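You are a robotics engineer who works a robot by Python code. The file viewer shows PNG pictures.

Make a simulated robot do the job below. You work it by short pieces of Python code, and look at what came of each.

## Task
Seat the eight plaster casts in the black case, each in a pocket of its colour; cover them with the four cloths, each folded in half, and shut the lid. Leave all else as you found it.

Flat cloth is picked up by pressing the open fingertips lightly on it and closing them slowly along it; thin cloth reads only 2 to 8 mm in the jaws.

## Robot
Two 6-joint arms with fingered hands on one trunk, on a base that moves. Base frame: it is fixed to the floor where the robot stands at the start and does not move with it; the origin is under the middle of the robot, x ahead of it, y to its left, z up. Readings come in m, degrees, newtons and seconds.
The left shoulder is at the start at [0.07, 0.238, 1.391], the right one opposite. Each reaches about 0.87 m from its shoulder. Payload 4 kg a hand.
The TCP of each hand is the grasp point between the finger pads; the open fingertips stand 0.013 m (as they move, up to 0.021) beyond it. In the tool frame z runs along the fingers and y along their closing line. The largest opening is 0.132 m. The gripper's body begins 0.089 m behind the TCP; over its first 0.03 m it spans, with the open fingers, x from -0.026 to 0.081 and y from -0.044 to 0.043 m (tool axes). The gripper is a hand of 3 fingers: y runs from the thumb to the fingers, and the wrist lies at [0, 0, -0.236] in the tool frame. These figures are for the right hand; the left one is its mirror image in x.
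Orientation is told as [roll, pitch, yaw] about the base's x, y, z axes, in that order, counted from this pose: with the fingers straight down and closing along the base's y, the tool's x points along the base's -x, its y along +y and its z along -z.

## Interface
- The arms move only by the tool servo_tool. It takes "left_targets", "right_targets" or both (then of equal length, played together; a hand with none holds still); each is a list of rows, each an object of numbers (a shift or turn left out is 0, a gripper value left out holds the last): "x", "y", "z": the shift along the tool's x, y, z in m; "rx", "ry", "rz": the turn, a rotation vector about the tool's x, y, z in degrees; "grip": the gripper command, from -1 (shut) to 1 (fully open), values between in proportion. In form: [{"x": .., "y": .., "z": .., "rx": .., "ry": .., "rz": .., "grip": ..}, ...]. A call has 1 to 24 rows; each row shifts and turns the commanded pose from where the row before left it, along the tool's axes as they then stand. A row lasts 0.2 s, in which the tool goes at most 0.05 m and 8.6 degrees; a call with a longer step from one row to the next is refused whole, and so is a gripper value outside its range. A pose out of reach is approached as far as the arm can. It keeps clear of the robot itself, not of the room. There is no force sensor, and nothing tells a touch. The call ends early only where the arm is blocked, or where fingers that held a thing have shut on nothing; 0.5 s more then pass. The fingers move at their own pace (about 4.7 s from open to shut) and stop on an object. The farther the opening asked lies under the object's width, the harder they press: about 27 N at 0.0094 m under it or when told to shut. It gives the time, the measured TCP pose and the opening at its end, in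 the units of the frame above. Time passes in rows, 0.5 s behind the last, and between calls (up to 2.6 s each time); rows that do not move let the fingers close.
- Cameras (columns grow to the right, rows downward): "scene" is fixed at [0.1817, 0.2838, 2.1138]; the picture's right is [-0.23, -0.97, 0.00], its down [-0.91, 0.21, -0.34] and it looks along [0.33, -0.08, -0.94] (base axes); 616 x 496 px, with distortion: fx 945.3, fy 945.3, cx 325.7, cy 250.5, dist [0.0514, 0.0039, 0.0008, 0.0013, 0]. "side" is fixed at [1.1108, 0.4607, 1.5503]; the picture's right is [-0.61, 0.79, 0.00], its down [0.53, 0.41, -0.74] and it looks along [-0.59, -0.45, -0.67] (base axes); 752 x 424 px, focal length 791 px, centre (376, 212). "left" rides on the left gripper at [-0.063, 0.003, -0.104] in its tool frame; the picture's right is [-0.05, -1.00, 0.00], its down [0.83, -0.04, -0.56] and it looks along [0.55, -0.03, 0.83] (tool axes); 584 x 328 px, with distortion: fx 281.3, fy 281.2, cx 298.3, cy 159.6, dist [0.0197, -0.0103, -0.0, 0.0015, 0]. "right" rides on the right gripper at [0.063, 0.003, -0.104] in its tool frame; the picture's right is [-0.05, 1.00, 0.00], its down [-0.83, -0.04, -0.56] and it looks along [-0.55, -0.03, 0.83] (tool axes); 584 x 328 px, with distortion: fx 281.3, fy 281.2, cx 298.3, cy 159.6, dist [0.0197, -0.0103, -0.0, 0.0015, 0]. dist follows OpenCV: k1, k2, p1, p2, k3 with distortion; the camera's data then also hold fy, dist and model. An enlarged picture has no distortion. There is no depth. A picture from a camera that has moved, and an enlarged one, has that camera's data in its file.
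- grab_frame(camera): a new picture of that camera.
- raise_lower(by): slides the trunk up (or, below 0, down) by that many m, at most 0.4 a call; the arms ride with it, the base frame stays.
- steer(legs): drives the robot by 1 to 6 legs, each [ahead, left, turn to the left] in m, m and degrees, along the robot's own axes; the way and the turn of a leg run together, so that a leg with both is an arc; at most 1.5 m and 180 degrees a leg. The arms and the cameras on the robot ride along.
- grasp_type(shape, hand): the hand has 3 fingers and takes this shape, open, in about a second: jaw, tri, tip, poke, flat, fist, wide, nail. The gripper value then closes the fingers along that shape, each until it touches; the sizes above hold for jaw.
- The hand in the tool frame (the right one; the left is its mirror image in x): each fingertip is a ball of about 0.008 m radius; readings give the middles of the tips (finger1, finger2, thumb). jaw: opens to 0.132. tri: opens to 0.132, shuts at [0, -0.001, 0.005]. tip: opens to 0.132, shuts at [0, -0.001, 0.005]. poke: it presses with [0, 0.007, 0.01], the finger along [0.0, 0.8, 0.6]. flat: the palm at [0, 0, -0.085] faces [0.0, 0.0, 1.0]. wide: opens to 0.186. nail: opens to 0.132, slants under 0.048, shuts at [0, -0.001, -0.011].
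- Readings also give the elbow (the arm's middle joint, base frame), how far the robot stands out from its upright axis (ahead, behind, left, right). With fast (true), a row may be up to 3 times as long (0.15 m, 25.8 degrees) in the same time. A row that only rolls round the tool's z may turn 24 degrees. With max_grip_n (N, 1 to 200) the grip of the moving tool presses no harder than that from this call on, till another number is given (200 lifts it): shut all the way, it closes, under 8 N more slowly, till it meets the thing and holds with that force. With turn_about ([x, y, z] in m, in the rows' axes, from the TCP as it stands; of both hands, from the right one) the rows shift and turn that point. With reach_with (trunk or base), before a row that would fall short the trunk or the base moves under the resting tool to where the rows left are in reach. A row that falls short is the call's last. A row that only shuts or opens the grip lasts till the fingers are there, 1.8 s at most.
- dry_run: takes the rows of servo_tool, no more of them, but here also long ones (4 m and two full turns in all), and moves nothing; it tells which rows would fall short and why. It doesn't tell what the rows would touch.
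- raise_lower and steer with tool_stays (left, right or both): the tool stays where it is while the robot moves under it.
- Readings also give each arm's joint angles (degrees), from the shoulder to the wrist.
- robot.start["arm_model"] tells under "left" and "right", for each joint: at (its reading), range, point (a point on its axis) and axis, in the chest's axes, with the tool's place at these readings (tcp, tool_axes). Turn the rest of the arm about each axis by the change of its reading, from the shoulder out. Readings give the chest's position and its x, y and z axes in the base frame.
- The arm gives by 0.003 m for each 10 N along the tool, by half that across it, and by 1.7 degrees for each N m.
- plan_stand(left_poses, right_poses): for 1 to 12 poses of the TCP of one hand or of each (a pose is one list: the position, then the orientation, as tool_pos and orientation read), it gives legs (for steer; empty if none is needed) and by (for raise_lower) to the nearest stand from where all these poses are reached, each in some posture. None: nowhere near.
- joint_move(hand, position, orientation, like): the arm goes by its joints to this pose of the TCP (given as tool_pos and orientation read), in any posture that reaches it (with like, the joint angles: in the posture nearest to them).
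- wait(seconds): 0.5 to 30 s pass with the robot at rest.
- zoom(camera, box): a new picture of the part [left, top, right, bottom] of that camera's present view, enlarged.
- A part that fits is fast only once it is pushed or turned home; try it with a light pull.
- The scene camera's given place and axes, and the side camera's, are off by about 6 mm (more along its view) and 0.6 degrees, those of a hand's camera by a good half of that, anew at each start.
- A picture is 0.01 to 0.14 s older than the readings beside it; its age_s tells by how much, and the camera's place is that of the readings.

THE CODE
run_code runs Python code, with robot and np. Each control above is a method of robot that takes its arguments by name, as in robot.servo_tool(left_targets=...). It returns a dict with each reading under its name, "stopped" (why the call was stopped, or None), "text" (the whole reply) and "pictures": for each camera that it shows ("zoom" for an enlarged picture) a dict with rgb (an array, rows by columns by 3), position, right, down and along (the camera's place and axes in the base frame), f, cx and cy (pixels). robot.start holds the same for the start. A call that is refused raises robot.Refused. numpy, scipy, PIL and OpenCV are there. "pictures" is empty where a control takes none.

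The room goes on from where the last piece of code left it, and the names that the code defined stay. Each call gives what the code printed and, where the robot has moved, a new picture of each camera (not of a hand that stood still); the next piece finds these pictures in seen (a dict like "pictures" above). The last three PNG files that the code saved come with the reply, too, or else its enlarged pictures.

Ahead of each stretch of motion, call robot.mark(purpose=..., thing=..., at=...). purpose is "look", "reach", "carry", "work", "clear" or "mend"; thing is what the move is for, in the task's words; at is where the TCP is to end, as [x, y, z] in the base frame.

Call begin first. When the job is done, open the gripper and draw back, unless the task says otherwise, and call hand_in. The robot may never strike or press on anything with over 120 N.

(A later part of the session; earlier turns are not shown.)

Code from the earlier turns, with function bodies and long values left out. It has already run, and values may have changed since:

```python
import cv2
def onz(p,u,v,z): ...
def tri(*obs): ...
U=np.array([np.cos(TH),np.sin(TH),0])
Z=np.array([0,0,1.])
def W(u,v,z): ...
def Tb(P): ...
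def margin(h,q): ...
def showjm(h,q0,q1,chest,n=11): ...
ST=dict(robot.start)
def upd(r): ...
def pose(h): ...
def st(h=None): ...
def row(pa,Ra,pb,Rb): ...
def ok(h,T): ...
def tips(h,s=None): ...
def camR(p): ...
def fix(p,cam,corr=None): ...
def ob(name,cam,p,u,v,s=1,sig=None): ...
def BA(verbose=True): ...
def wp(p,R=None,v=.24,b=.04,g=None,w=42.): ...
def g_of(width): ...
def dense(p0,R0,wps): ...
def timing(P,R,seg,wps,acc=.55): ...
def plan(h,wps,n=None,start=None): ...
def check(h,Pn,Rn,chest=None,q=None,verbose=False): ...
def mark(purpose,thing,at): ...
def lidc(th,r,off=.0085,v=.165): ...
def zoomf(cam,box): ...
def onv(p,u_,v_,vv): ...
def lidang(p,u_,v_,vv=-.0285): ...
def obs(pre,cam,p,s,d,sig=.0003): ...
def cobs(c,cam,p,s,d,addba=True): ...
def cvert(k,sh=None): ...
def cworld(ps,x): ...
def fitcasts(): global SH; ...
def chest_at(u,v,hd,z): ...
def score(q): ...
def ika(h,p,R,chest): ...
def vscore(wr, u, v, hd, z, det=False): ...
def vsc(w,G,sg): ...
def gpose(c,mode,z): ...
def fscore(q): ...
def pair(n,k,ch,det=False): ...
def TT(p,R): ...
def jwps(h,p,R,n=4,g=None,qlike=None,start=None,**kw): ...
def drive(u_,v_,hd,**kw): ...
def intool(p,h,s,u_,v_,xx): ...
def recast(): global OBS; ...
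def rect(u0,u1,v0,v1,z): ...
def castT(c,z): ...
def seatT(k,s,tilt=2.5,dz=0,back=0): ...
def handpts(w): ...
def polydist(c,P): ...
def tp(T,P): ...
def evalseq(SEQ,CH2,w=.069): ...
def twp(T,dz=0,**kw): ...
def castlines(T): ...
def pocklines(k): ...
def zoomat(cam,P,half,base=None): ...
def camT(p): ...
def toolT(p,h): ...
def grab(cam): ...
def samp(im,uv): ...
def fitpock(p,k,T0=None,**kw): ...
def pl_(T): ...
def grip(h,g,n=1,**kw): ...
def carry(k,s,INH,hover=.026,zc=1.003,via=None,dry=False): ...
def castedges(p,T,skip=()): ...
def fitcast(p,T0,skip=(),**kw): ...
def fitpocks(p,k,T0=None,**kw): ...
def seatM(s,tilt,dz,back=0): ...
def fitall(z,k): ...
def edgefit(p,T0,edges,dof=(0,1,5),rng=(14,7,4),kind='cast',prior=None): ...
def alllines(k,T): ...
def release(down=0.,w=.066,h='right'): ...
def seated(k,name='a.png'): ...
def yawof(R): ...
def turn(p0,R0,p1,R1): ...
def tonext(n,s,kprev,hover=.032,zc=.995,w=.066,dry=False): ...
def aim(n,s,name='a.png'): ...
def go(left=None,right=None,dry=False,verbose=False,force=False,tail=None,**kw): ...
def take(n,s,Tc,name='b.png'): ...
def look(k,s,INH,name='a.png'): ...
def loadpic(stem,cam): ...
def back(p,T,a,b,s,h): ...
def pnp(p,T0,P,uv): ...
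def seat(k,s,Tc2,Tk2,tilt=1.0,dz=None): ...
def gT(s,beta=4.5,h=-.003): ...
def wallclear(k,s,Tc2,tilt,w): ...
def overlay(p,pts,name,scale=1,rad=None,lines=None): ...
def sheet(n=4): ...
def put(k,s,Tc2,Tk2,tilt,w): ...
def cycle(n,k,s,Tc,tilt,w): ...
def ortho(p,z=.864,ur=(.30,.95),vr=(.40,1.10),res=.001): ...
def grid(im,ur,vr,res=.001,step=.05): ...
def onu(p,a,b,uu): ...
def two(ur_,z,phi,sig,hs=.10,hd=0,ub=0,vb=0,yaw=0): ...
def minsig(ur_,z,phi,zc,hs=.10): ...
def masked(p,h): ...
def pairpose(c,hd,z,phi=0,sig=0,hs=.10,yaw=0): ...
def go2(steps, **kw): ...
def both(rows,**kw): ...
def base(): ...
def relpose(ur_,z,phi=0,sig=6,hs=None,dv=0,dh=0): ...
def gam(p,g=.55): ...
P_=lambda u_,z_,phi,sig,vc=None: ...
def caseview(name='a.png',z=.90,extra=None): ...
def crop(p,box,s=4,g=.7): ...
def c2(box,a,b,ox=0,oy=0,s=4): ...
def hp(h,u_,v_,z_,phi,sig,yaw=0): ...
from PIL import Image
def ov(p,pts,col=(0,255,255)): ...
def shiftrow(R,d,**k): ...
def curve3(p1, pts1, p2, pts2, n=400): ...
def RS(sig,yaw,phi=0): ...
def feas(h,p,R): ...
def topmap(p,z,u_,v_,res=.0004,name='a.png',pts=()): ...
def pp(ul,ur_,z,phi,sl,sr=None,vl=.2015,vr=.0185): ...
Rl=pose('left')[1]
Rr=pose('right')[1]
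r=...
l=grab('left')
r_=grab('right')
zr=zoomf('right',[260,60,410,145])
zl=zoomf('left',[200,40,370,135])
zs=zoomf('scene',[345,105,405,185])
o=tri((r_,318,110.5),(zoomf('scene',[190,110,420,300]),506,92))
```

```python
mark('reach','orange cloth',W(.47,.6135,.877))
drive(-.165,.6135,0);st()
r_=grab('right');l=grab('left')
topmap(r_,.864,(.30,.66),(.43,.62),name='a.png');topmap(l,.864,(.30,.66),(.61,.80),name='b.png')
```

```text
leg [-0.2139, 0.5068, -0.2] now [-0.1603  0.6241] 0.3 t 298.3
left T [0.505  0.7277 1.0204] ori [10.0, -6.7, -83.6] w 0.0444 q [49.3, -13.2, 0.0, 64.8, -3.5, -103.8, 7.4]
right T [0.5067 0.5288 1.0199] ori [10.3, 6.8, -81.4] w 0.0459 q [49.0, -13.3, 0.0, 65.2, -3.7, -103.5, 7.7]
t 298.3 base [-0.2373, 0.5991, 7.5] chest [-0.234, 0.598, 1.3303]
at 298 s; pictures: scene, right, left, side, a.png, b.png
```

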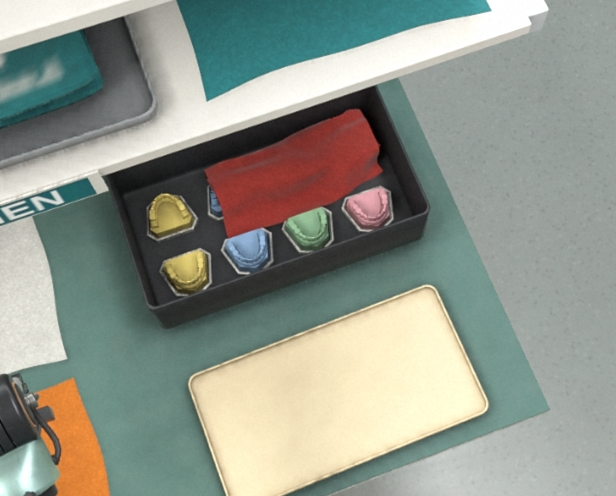

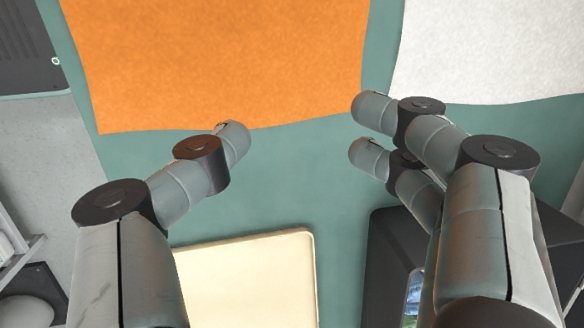

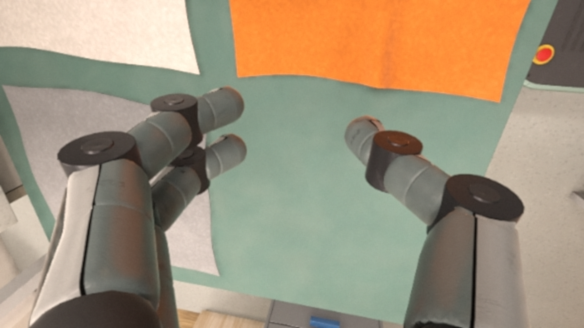

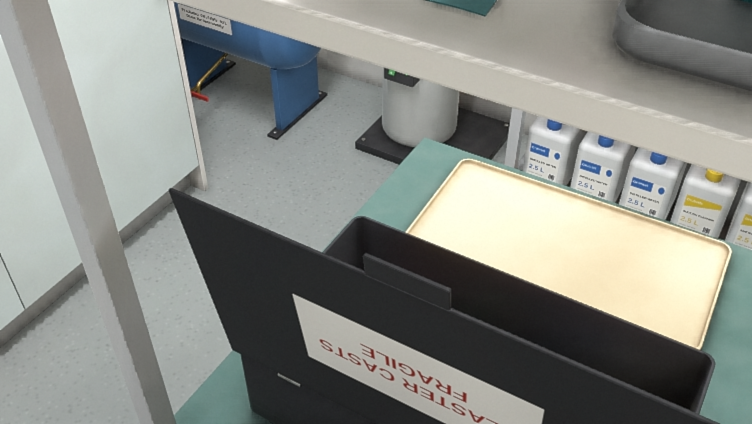

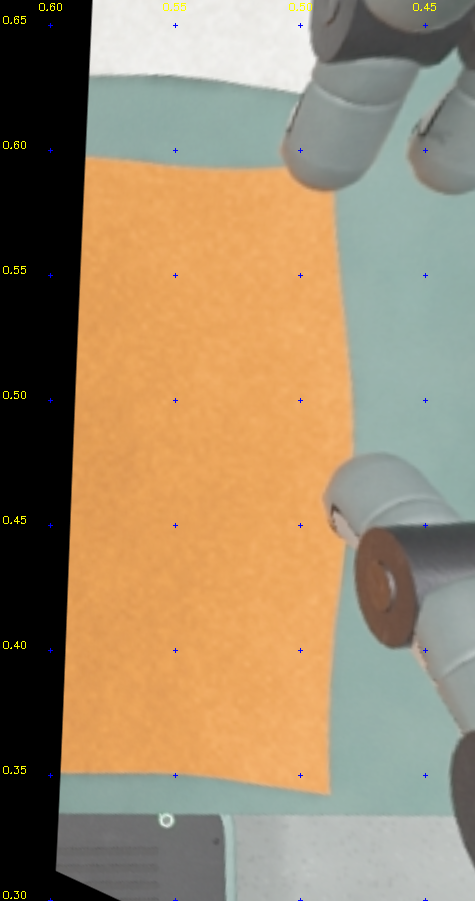

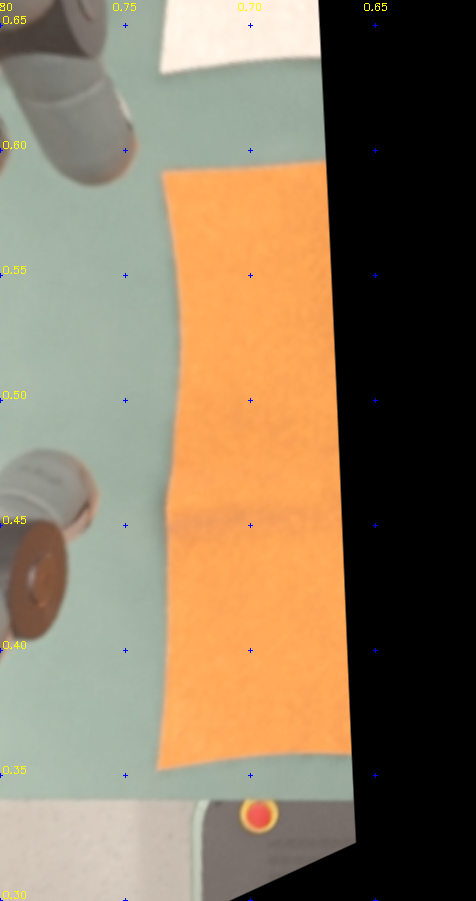

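```python
WL=[wp(*hp('left',.470,.707,.905,0,3),g=g_of(.05),b=.015),wp(*hp('left',.468,.706,.8742,0,1),v=.06)]
WR=[wp(*hp('right',.471,.511,.905,0,1),g=g_of(.05),b=.015),wp(*hp('right',.469,.510,.8742,0,0),v=.06)]
go(left=WL,right=WR)
print(Tb(tips('right')).round(4),Tb(tips('left')).round(4))
```

```text
left 7 rows; ik err 0.0000 margin 8 q2min -15 q4min 38 |q6|min 88 step 7 shelf 0.179 end [ 49. -15.   0.  38.  -9. -88.  11.]
right 7 rows; ik err 0.0000 margin 10 q2min -13 q4min 43 |q6|min 91 step 6 shelf 0.179 end [ 47. -12.   0.  43.  -9. -91.   9.]
left at [0.4683 0.7057 0.8759] err mm [ 0.3 -0.3  1.7] w 0.0492 t 300.1
right at [0.4689 0.5097 0.8754] err mm [-0.1 -0.3  1.2] w 0.0514 t 300.1
[[0.5018 0.5218 0.8698]
 [0.5012 0.4975 0.8703]
 [0.4351 0.5093 0.8717]] [[0.5014 0.6938 0.8707]
 [0.5    0.7179 0.8703]
 [0.4349 0.7052 0.872 ]]
at 300 s; pictures: scene, right, left, side
```

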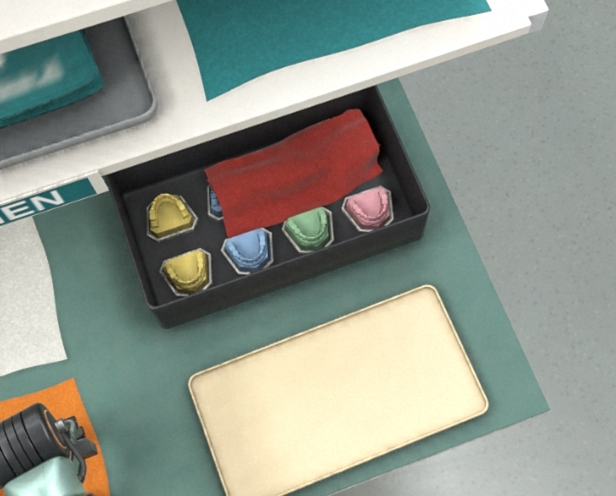

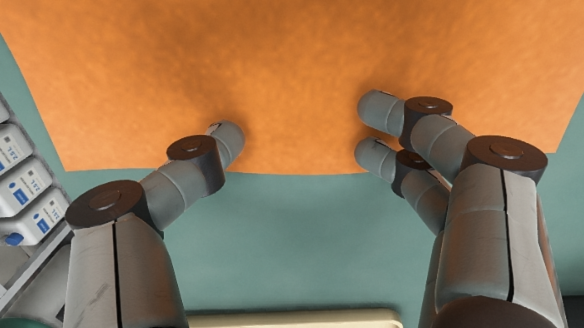

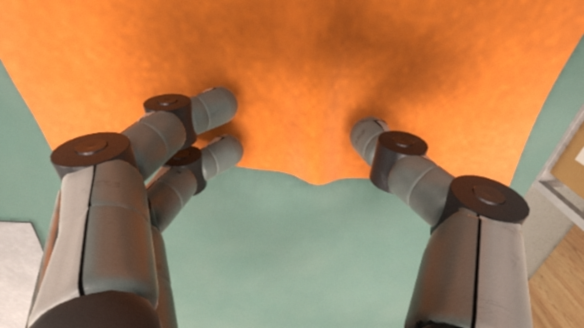

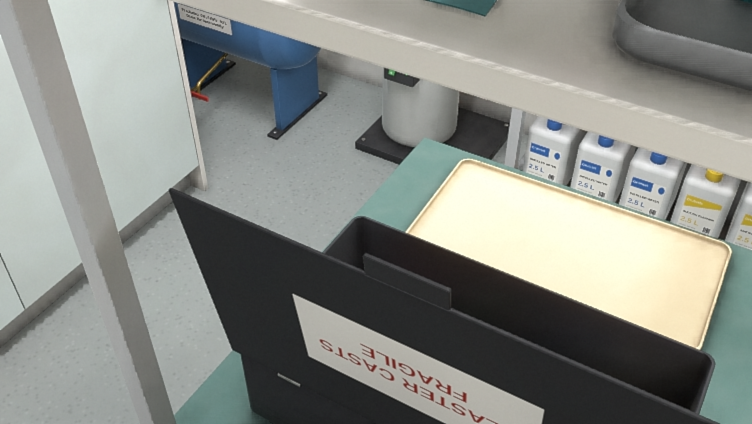

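```python
mark('work','orange cloth',W(.468,.608,.876))
r=upd(robot.servo_tool(left_targets=[dict()]+[dict(grip=-1.)]*3,right_targets=[dict(z=.0006)]+[dict(grip=-1.)]*3));print(r['stopped'],ST['left_fingertips'],ST['right_fingertips'],ST['left_gripper_width'],ST['right_gripper_width'],ST['t'])
zr=zoomf('right',[150,20,470,240]);zl=zoomf('left',[130,20,450,240]);Image.fromarray(np.vstack([gam(zl,.9)['rgb'],gam(zr,.9)['rgb']])).save('a.png');st()
```

```text
None [[-0.0118, 0.0039, 0.005], [0.0124, 0.0045, 0.0045], [0.0001, -0.0076, 0.003]] [[0.0123, 0.0058, 0.0053], [-0.012, 0.0087, 0.0052], [0.0004, -0.0049, 0.0042]] 0.0 0.0 303.8
left T [0.4678 0.7042 0.8755] ori [0.1, -1.3, -82.7] w 0.0 q [48.0, -15.6, 0.0, 40.3, -9.1, -88.9, 11.4]
right T [0.4696 0.5112 0.8761] ori [0.3, 0.3, -82.7] w 0.0 q [45.5, -12.4, 0.0, 45.9, -8.4, -91.6, 9.0]
t 303.8 base [-0.2373, 0.5991, 7.5] chest [-0.2353, 0.5979, 1.3303]
at 304 s; pictures: scene, right, left, side, a.png
```

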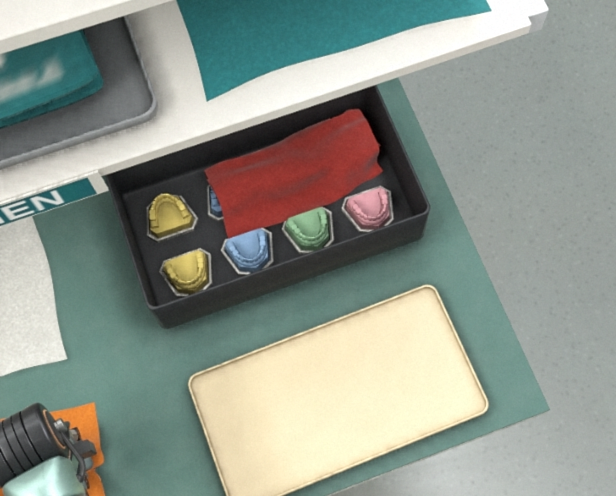

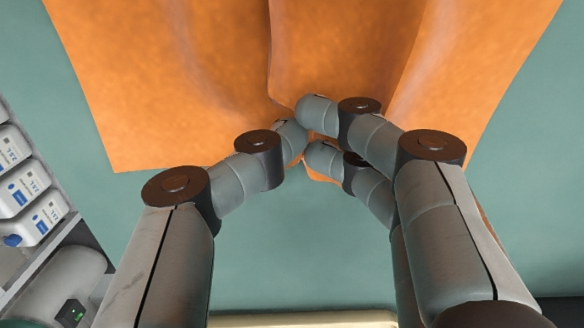

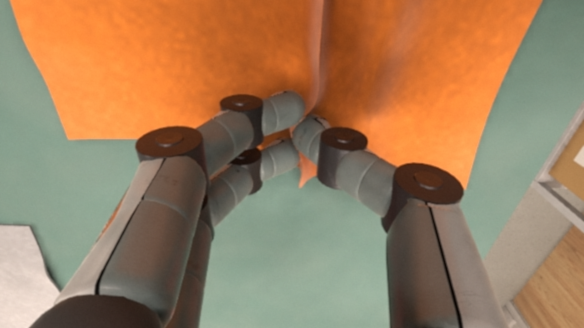

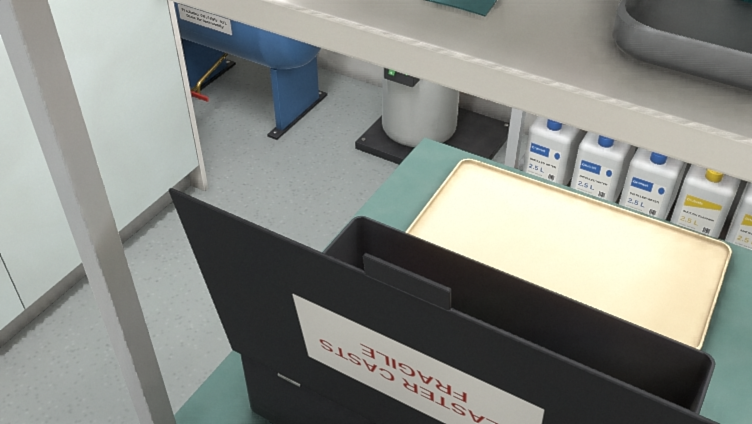

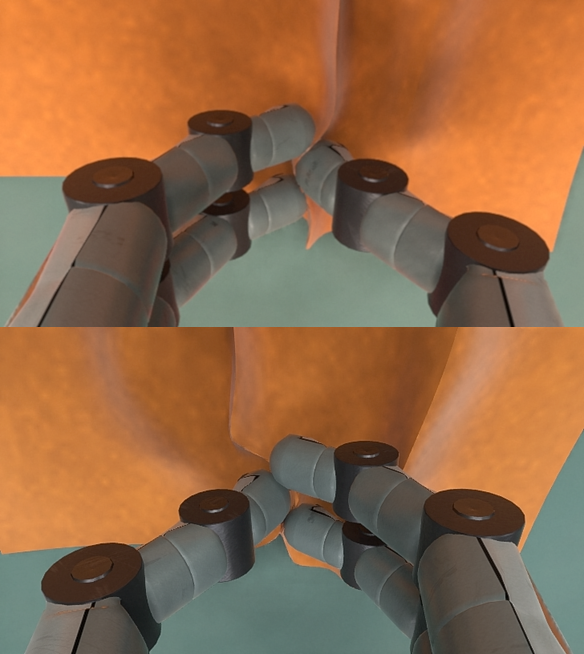

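```python
go(left=[wp(*hp('left',.472,.7045,.935,1,3),v=.07)],right=[wp(*hp('right',.472,.5112,.935,1,1),v=.07)])
print(ST['left_fingertips'],ST['right_fingertips'],ST['left_gripper_width'],ST['right_gripper_width'])
zr=zoomf('right',[150,20,470,240]);zl=zoomf('left',[130,20,450,240]);Image.fromarray(np.vstack([gam(zl,.9)['rgb'],gam(zr,.9)['rgb']])).save('a.png')
```

```text
left 5 rows; ik err 0.0000 margin 7 q2min -16 q4min 41 |q6|min 90 step 3 shelf 0.227 end [ 48. -16.   0.  50.  -8. -98.  10.]
right 5 rows; ik err 0.0000 margin 10 q2min -13 q4min 46 |q6|min 92 step 3 shelf 0.226 end [  47.  -13.    0.   54.   -8. -100.    8.]
left at [0.4717 0.7044 0.9332] err mm [-0.3 -0.1 -1.8] w 0.0 t 305.3
right at [0.4711 0.5119 0.9315] err mm [-0.9  0.7 -3.5] w 0.0 t 305.3
[[-0.0118, 0.0039, 0.005], [0.0124, 0.0045, 0.0045], [0.0001, -0.0076, 0.003]] [[0.0123, 0.0058, 0.0053], [-0.012, 0.0079, 0.0052], [0.0004, -0.0049, 0.0042]] 0.0 0.0
at 305 s; pictures: scene, right, left, side, a.png
```

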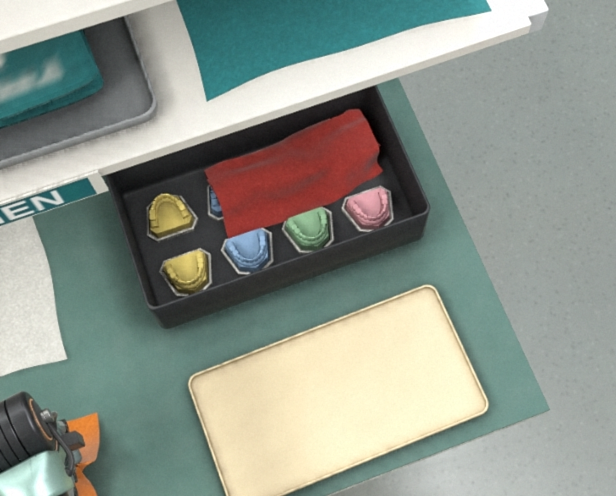

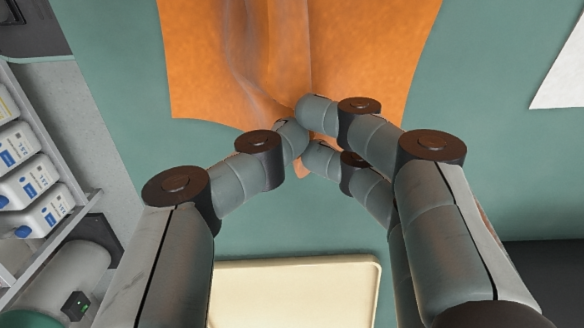

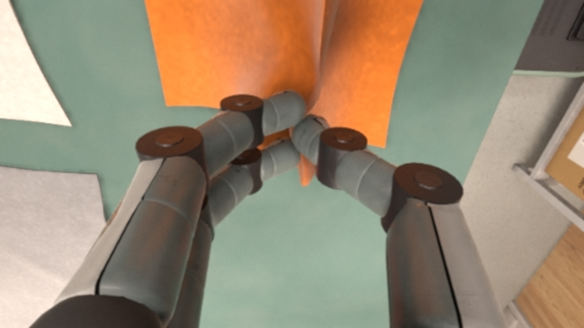

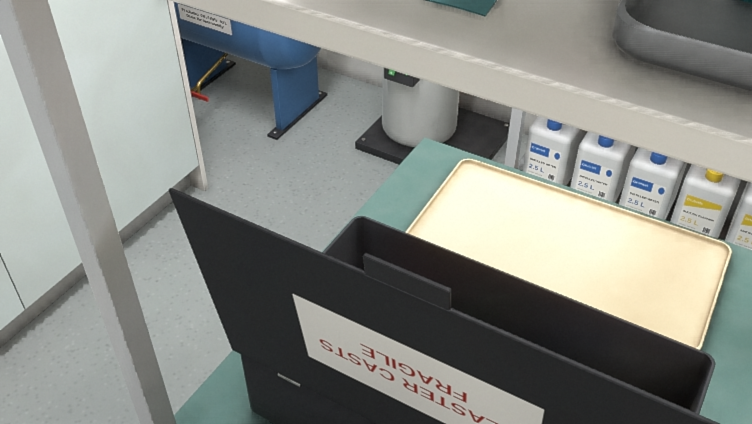

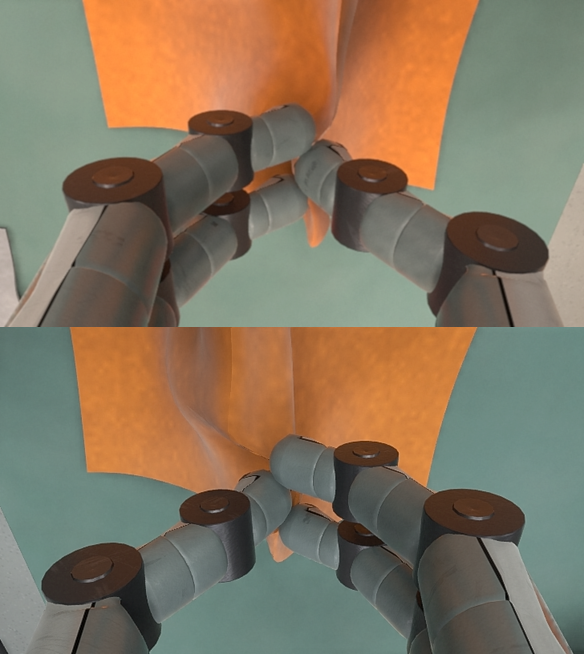

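```python
r_=grab('right');l=grab('left')
print('R near',Tb(onz(r_,172,117,.864)).round(3),'L far',Tb(onz(l,165,105,.864)).round(3),'L near',Tb(onz(l,387,148,.864)).round(3))
mark('carry','orange cloth',W(.78,.2215,.932))
HS=.0963
go2([(relpose(.62,1.002,2,5),dict(v=.14))])
l0=grab('left');r0=grab('right')
drive(-.10,.218,0);st();print(ST['left_fingertips'],ST['right_fingertips'])
zs=zoomf('scene',[150,240,420,450]);s=zoomf('side',[470,100,752,340])
Image.fromarray(gam(zs,.8)['rgb']).save('a.png');Image.fromarray(gam(s,.8)['rgb']).save('b.png')
```

```text
R near [0.383 0.495 0.864] L far [0.561 0.717 0.864] L near [0.406 0.742 0.864]
left 4 rows; ik err 0.0000 margin 4 q2min -16 q4min 54 |q6|min 101 step 6 shelf 0.190 end [  46.  -15.    0.   67.   -6. -111.    8.]
right 4 rows; ik err 0.0000 margin 4 q2min -15 q4min 57 |q6|min 102 step 5 shelf 0.189 end [  46.  -15.    0.   67.   -6. -111.    8.]
left at [0.4599 0.7234 1.0016] err mm [ 0.7 -0.3 -0.4] w 0.0 t 306.7
right at [0.4596 0.5308 1.0017] err mm [-0.5 -0.3 -0.3] w 0.0 t 306.7
leg [0.0593, -0.4063, -0.3] now [-0.0977  0.2155] -0.2 t 310.1
left T [0.5214 0.3056 1.0022] ori [2.1, -5.1, -83.4] w 0.0 q [45.7, -15.0, 0.0, 68.3, -6.2, -111.6, 8.0]
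right T [0.5192 0.113  1.0023] ori [2.0, 5.0, -83.3] w 0.0 q [45.6, -15.1, 0.0, 68.6, -6.6, -111.9, 8.2]
t 310.1 base [-0.1239, 0.2016, 7.0] chest [-0.1226, 0.1992, 1.3303]
[[-0.0118, 0.0039, 0.005], [0.0124, 0.0045, 0.0045], [0.0001, -0.0076, 0.003]] [[0.012, 0.005, 0.0051], [-0.0127, 0.0058, 0.0043], [-0.0008, -0.004, 0.0025]]
at 310 s; pictures: scene, right, left, side, a.png, b.png
```

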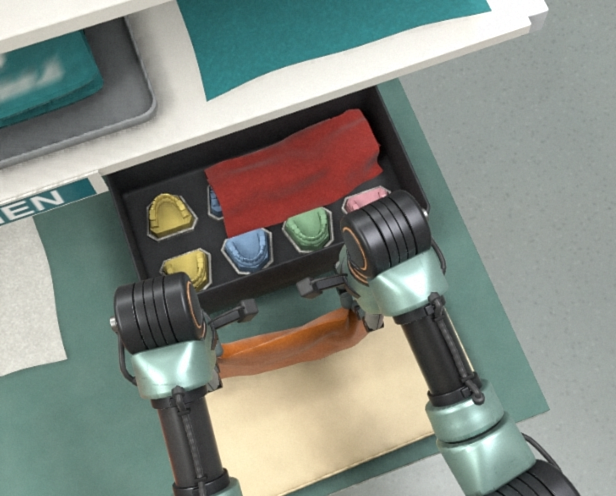

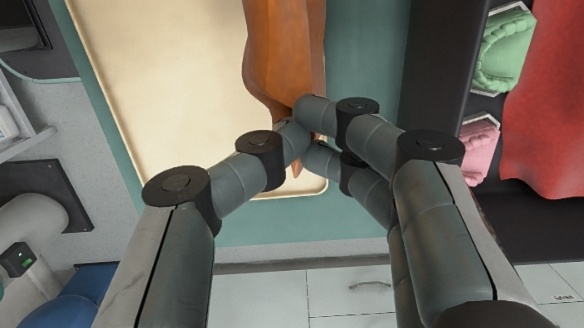

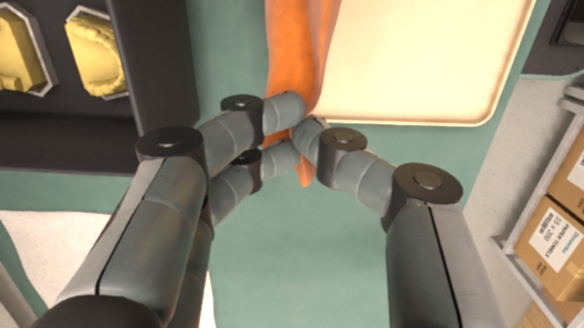

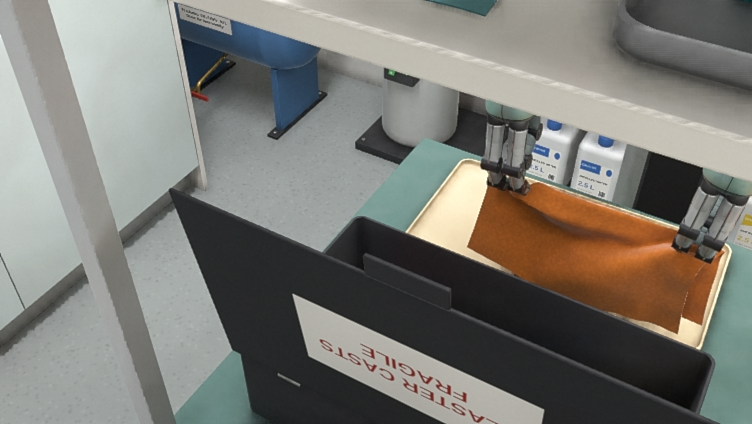

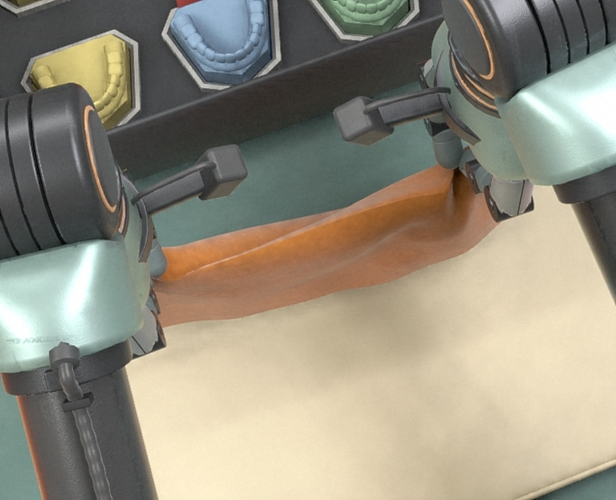

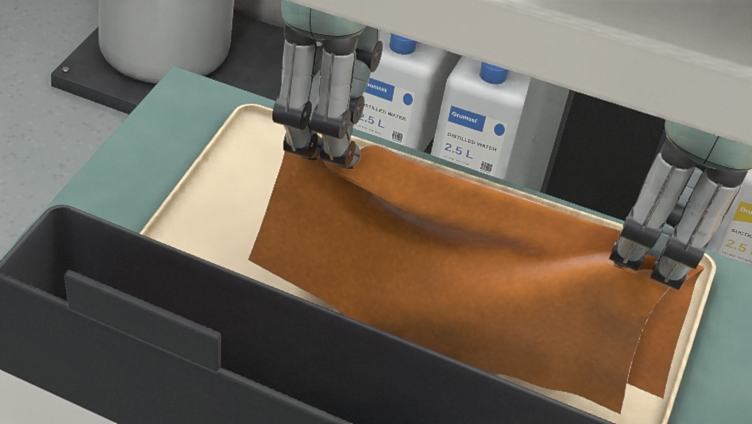

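```python
print([onu(s,x,y,u_).round(3).tolist() for x,y,u_ in[(620,414,.545),(664,398,.52),(248,260,.535)]])
drive(.038,.224,0);st();print(ST['left_fingertips'],ST['right_fingertips'])
def lay(vl,vr,steps,**kw):
    return go2([(dict(left=hp('left',u_,vl,zl_,ph,sg),right=hp('right',u_,vr,zr_,ph,sg)),dict(v=sp)) for u_,zl_,zr_,ph,sg,sp in steps],**kw)
lay(.3175,.1249,[(.693,.966,.968,2,3,.09),(.735,.942,.948,11,2,.08),(.778,.929,.937,21,2,.07)])
print(ST['left_fingertips'],ST['right_fingertips'])
zs=zoomf('scene',[110,120,350,320]);zr=zoomf('right',[60,0,450,230]);zl=zoomf('left',[150,0,540,230])
Image.fromarray(gam(zs,.7)['rgb']).save('a.png');Image.fromarray(np.vstack([gam(zl,.7)['rgb'],gam(zr,.7)['rgb']])).save('b.png')
```

```text
[[0.545, 0.322, 0.895], [0.52, 0.341, 0.895], [0.535, 0.073, 0.891]]
leg [0.1356, 0.0087, 0.2] now [0.0347 0.2205] 0.0 t 312.3
left T [0.6597 0.3158 1.0017] ori [2.1, -5.1, -83.1] w 0.0 q [45.7, -15.1, 0.0, 68.2, -6.3, -111.5, 8.0]
right T [0.658  0.1253 1.0018] ori [1.8, 5.1, -83.0] w 0.0 q [45.6, -15.1, 0.0, 68.4, -6.3, -111.9, 8.3]
t 312.3 base [0.0068, 0.2231, 7.2] chest [0.0139, 0.2257, 1.3303]
[[-0.0109, 0.0025, 0.0049], [0.0124, 0.0045, 0.0045], [0.0001, -0.0076, 0.003]] [[0.0119, 0.0035, 0.004], [-0.0127, 0.0058, 0.0043], [0.0001, -0.0027, 0.0037]]
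left 10 rows; ik err 0.0000 margin 7 q2min -14 q4min 33 |q6|min 69 step 6 shelf 0.128 end [ 56. -13.   0.  33.  -9. -69.  11.]
right 10 rows; ik err 0.0000 margin 7 q2min -15 q4min 34 |q6|min 70 step 6 shelf 0.127 end [ 56. -13.   0.  34.  -9. -70.  11.]
left at [0.778  0.3159 0.9289] err mm [ 0.  -1.6 -0.1] w 0.0 t 315.2
right at [0.7782 0.1266 0.9375] err mm [0.2 1.7 0.5] w 0.0 t 315.2
[[-0.0109, 0.0025, 0.0049], [0.0124, 0.0045, 0.0045], [0.0001, -0.0076, 0.003]] [[0.0119, 0.0035, 0.004], [-0.0127, 0.0058, 0.0043], [0.0001, -0.0027, 0.0037]]
at 315 s; pictures: scene, right, left, side, a.png, b.png
```

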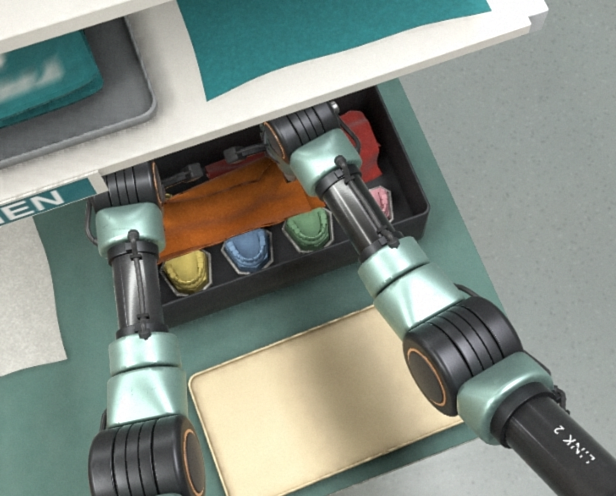

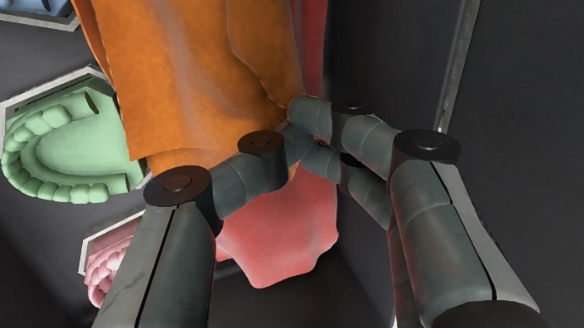

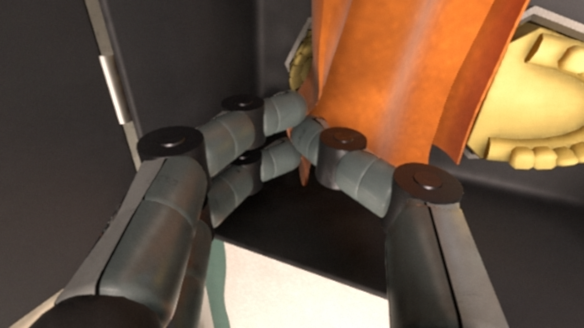

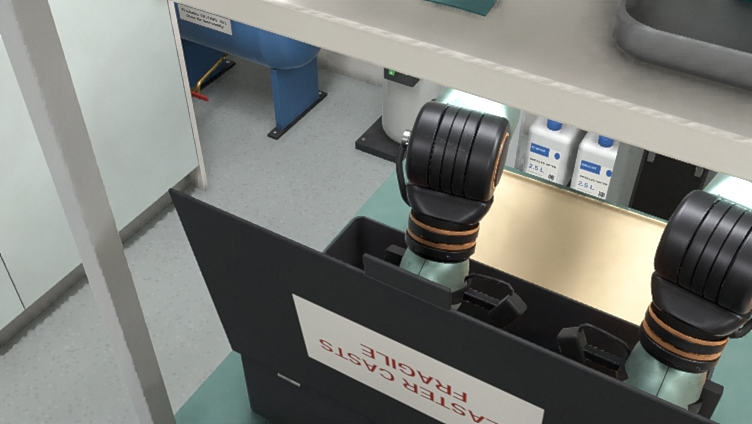

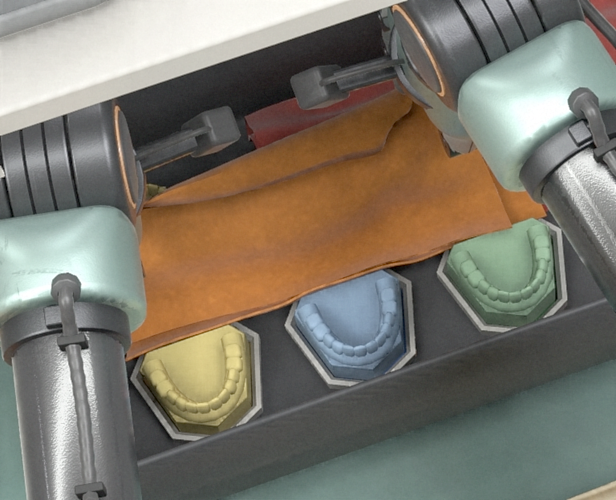

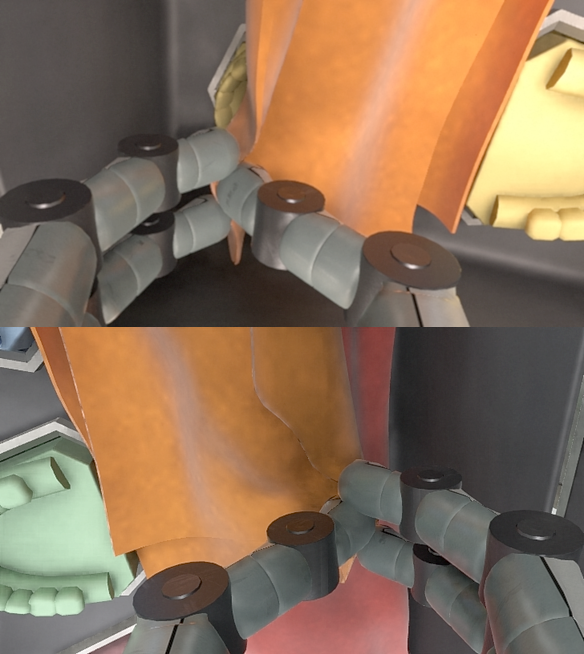

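```python
lay(.3159,.1266,[(.787,.928,.936,23,2,.05)])
mark('clear','orange cloth',W(.70,.22,1.02))
def release(w=.022,d=-.002):
    Rl=pose('left')[1];Rr=pose('right')[1]
    r=upd(robot.servo_tool(left_targets=[shiftrow(Rl,U*d+Z*.001,grip=g_of(w))]*4,right_targets=[shiftrow(Rr,U*d+Z*.001,grip=g_of(w))]*4));print(r['stopped'],ST['left_gripper_width'],ST['right_gripper_width'])
release()
go2([(pp(.774,.774,.97,19,3,3,vl=.316,vr=.1266),dict(v=.1)),(pp(.695,.695,1.02,8,5,5,vl=.318,vr=.124),dict(g=g_of(.05)))])
zs=zoomf('scene',[110,100,400,320]);l=grab('left');r_=grab('right')
Image.fromarray(gam(zs,.7)['rgb']).save('a.png');Image.fromarray(np.vstack([cv2.resize(gam(x,.7)['rgb'],None,fx=2,fy=2) for x in(l,r_)])).save('b.png')
```

```text
left 2 rows; ik err 0.0000 margin 10 q2min -13 q4min 30 |q6|min 65 step 2 shelf 0.205 end [ 57. -13.   0.  30.  -9. -65.  11.]
right 2 rows; ik err 0.0000 margin 10 q2min -13 q4min 31 |q6|min 66 step 2 shelf 0.199 end [ 57. -13.   0.  31. -10. -66.  11.]
left at [0.7873 0.316  0.9278] err mm [ 0.3  0.1 -0.2] w 0.0 t 316.2
right at [0.7877 0.1262 0.9352] err mm [ 0.7 -0.4 -0.8] w 0.0 t 316.2
None 0.0226 0.0229
left 6 rows; ik err 0.0000 margin 9 q2min -14 q4min 39 |q6|min 72 step 11 shelf 0.102 end [  50.  -14.    0.   64.   -6. -105.    8.]
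right 6 rows; ik err 0.0000 margin 9 q2min -14 q4min 40 |q6|min 74 step 10 shelf 0.102 end [  50.  -14.    0.   63.   -6. -105.    8.]
left at [0.6949 0.3177 1.0196] err mm [-0.1 -0.3 -0.4] w 0.0492 t 319.8
right at [0.6948 0.1239 1.0201] err mm [-0.2 -0.1  0.1] w 0.05 t 319.8
at 320 s; pictures: scene, right, left, side, a.png, b.png
```

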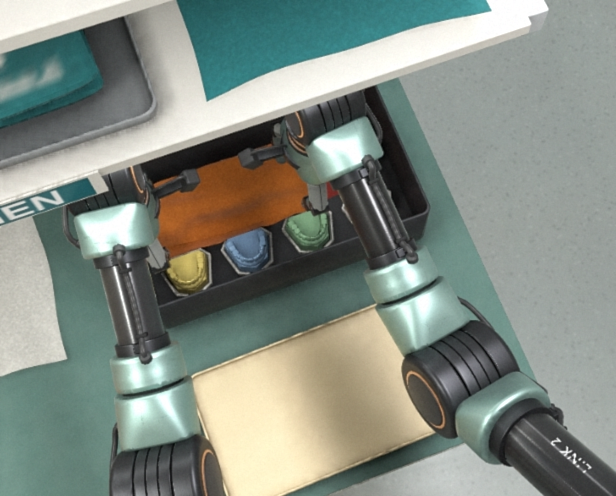

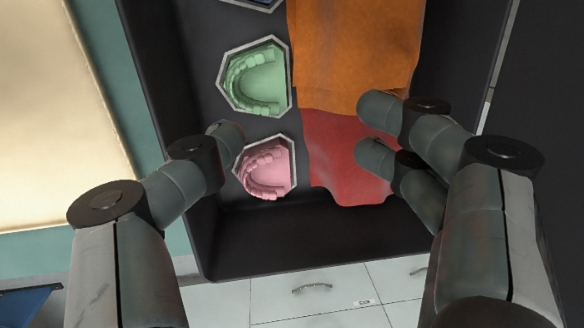

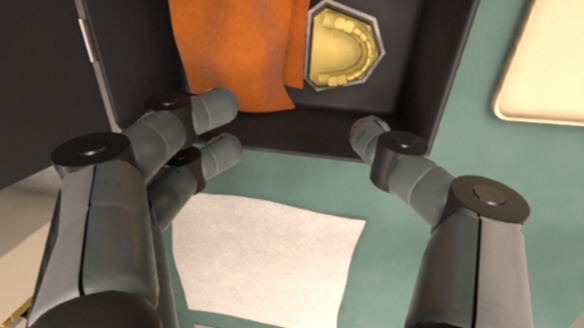

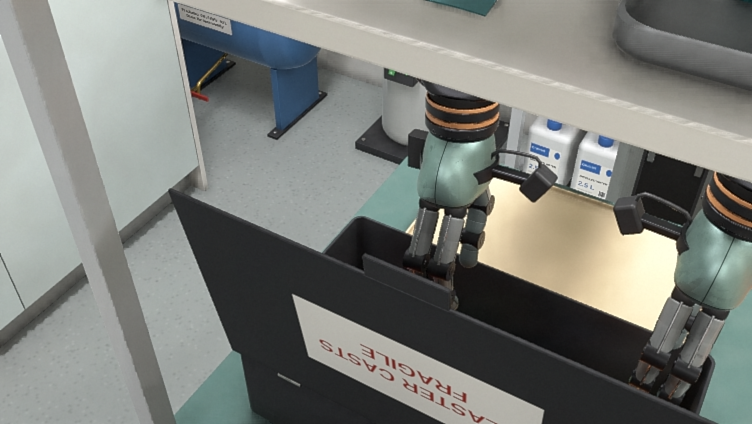

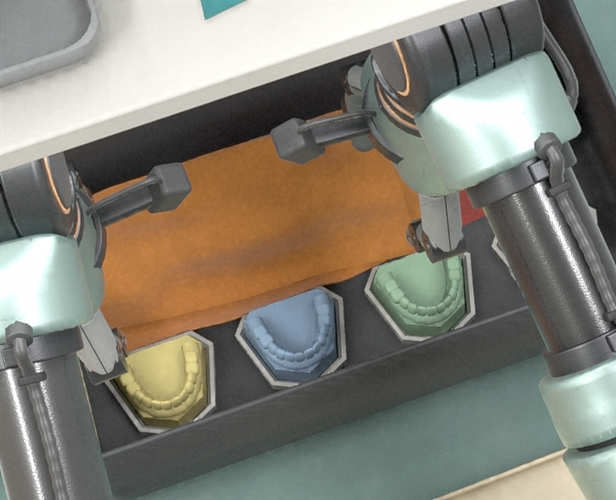

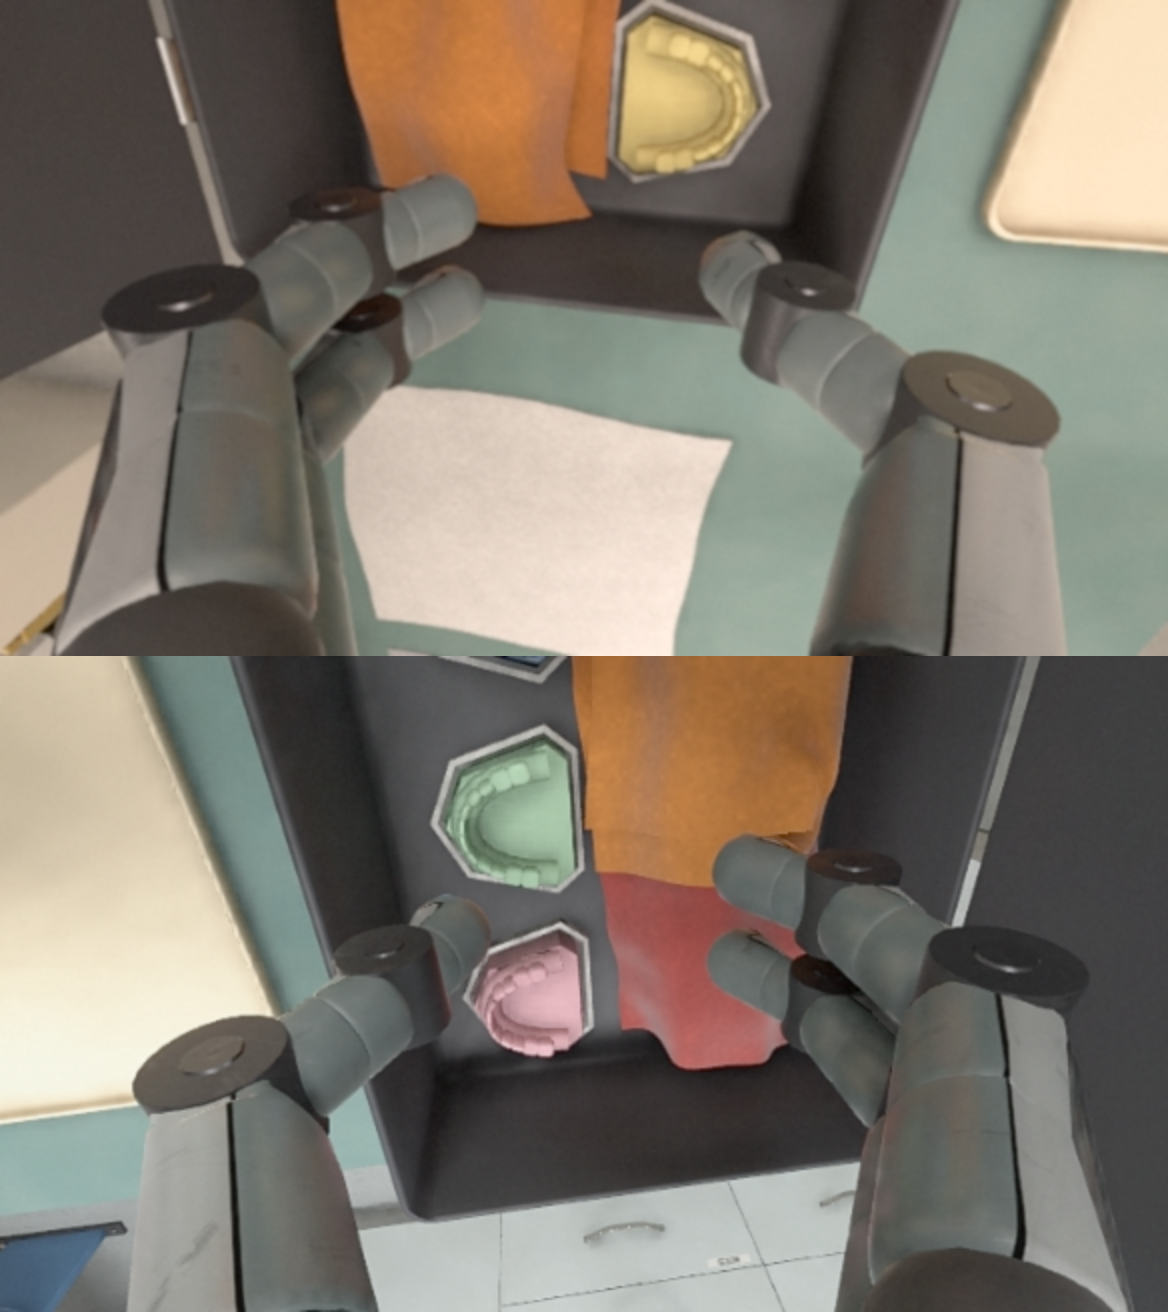

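```python
print([Tb(onz(l,x/2,y/2,.864))[:2].round(3).tolist() for x,y in[(732,440),(550,405),(378,617),(530,633),(675,648)]])
mark('reach','white cloth',W(.757,.61,.877))
drive(.12,.606,0);st()
r_=grab('right');l=grab('left')
topmap(r_,.864,(.59,.93),(.43,.62),name='a.png');topmap(l,.864,(.59,.93),(.61,.80),name='b.png')
```

```text
[[0.625, 0.486], [0.736, 0.478], [0.881, 0.726], [0.75, 0.713], [0.634, 0.7]]
leg [0.0854, 0.3855, 0.0] now [0.1224 0.6082] -0.4 t 322.4
left T [0.7812 0.6994 1.0206] ori [8.1, -4.6, -83.4] w 0.0492 q [49.0, -14.8, 0.0, 65.3, -6.8, -106.0, 8.2]
right T [0.7805 0.506  1.0201] ori [8.1, 5.2, -82.3] w 0.05 q [49.2, -14.3, 0.0, 65.1, -5.9, -106.0, 7.6]
t 322.4 base [0.0452, 0.6187, 6.8] chest [0.0507, 0.6184, 1.3303]
at 322 s; pictures: scene, right, left, side, a.png, b.png
```

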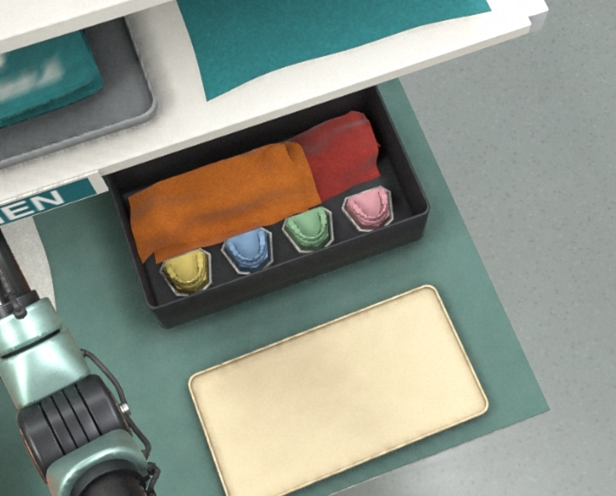

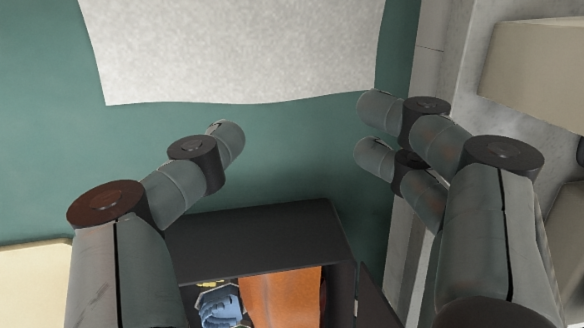

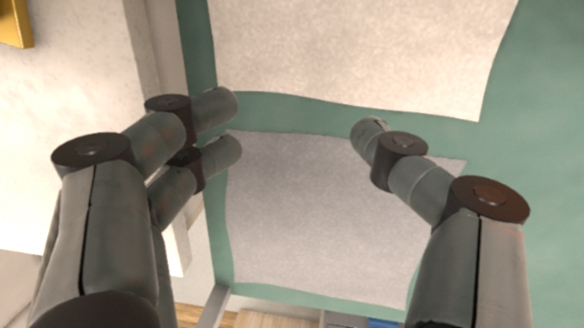

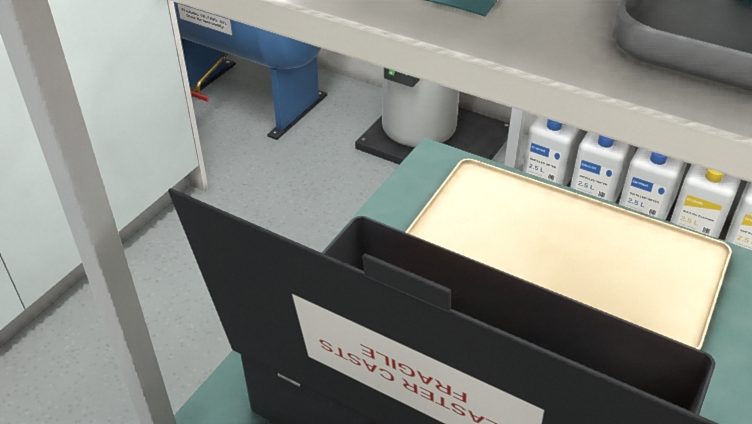

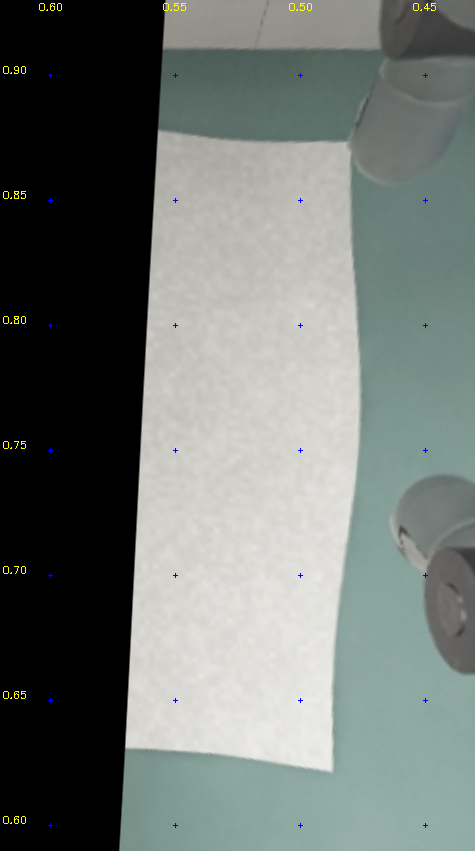

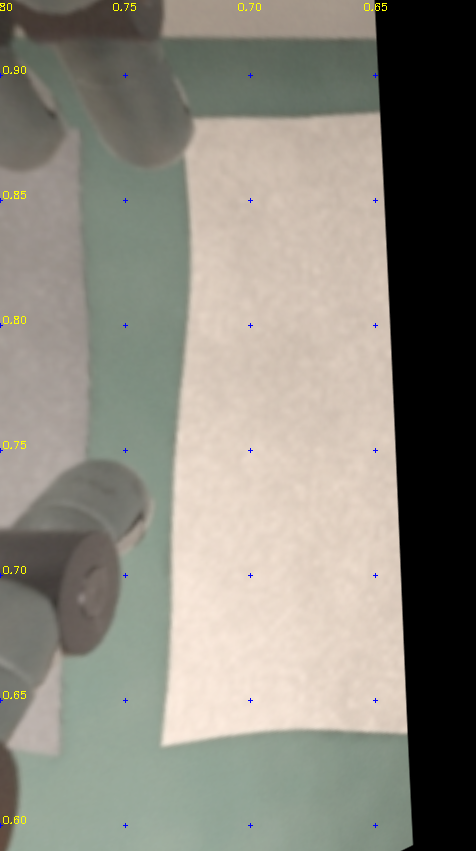

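```python
WL=[wp(*hp('left',.757,.702,.905,0,2),g=g_of(.052),b=.015),wp(*hp('left',.7555,.702,.8741,0,.5),v=.06)]
WR=[wp(*hp('right',.752,.507,.905,0,1),g=g_of(.052),b=.015),wp(*hp('right',.7497,.507,.8738,0,0),v=.06)]
go(left=WL,right=WR)
print(Tb(tips('right')).round(4),Tb(tips('left')).round(4))
```

```text
left 7 rows; ik err 0.0000 margin 9 q2min -14 q4min 40 |q6|min 89 step 6 shelf 0.116 end [ 48. -13.   0.  40.  -8. -89.  11.]
right 7 rows; ik err 0.0000 margin 8 q2min -15 q4min 42 |q6|min 90 step 6 shelf 0.116 end [ 47. -14.   0.  42. -10. -90.  10.]
left at [0.7571 0.7037 0.8757] err mm [1.6 1.7 1.6] w 0.0511 t 324.4
right at [0.7506 0.5093 0.8752] err mm [0.9 2.3 1.4] w 0.0522 t 324.4
[[0.7852 0.5217 0.8705]
 [0.7847 0.497  0.8709]
 [0.7157 0.5091 0.8717]] [[0.7907 0.6909 0.8711]
 [0.7899 0.7155 0.8707]
 [0.7221 0.7043 0.8716]]
at 324 s; pictures: scene, right, left, side
```

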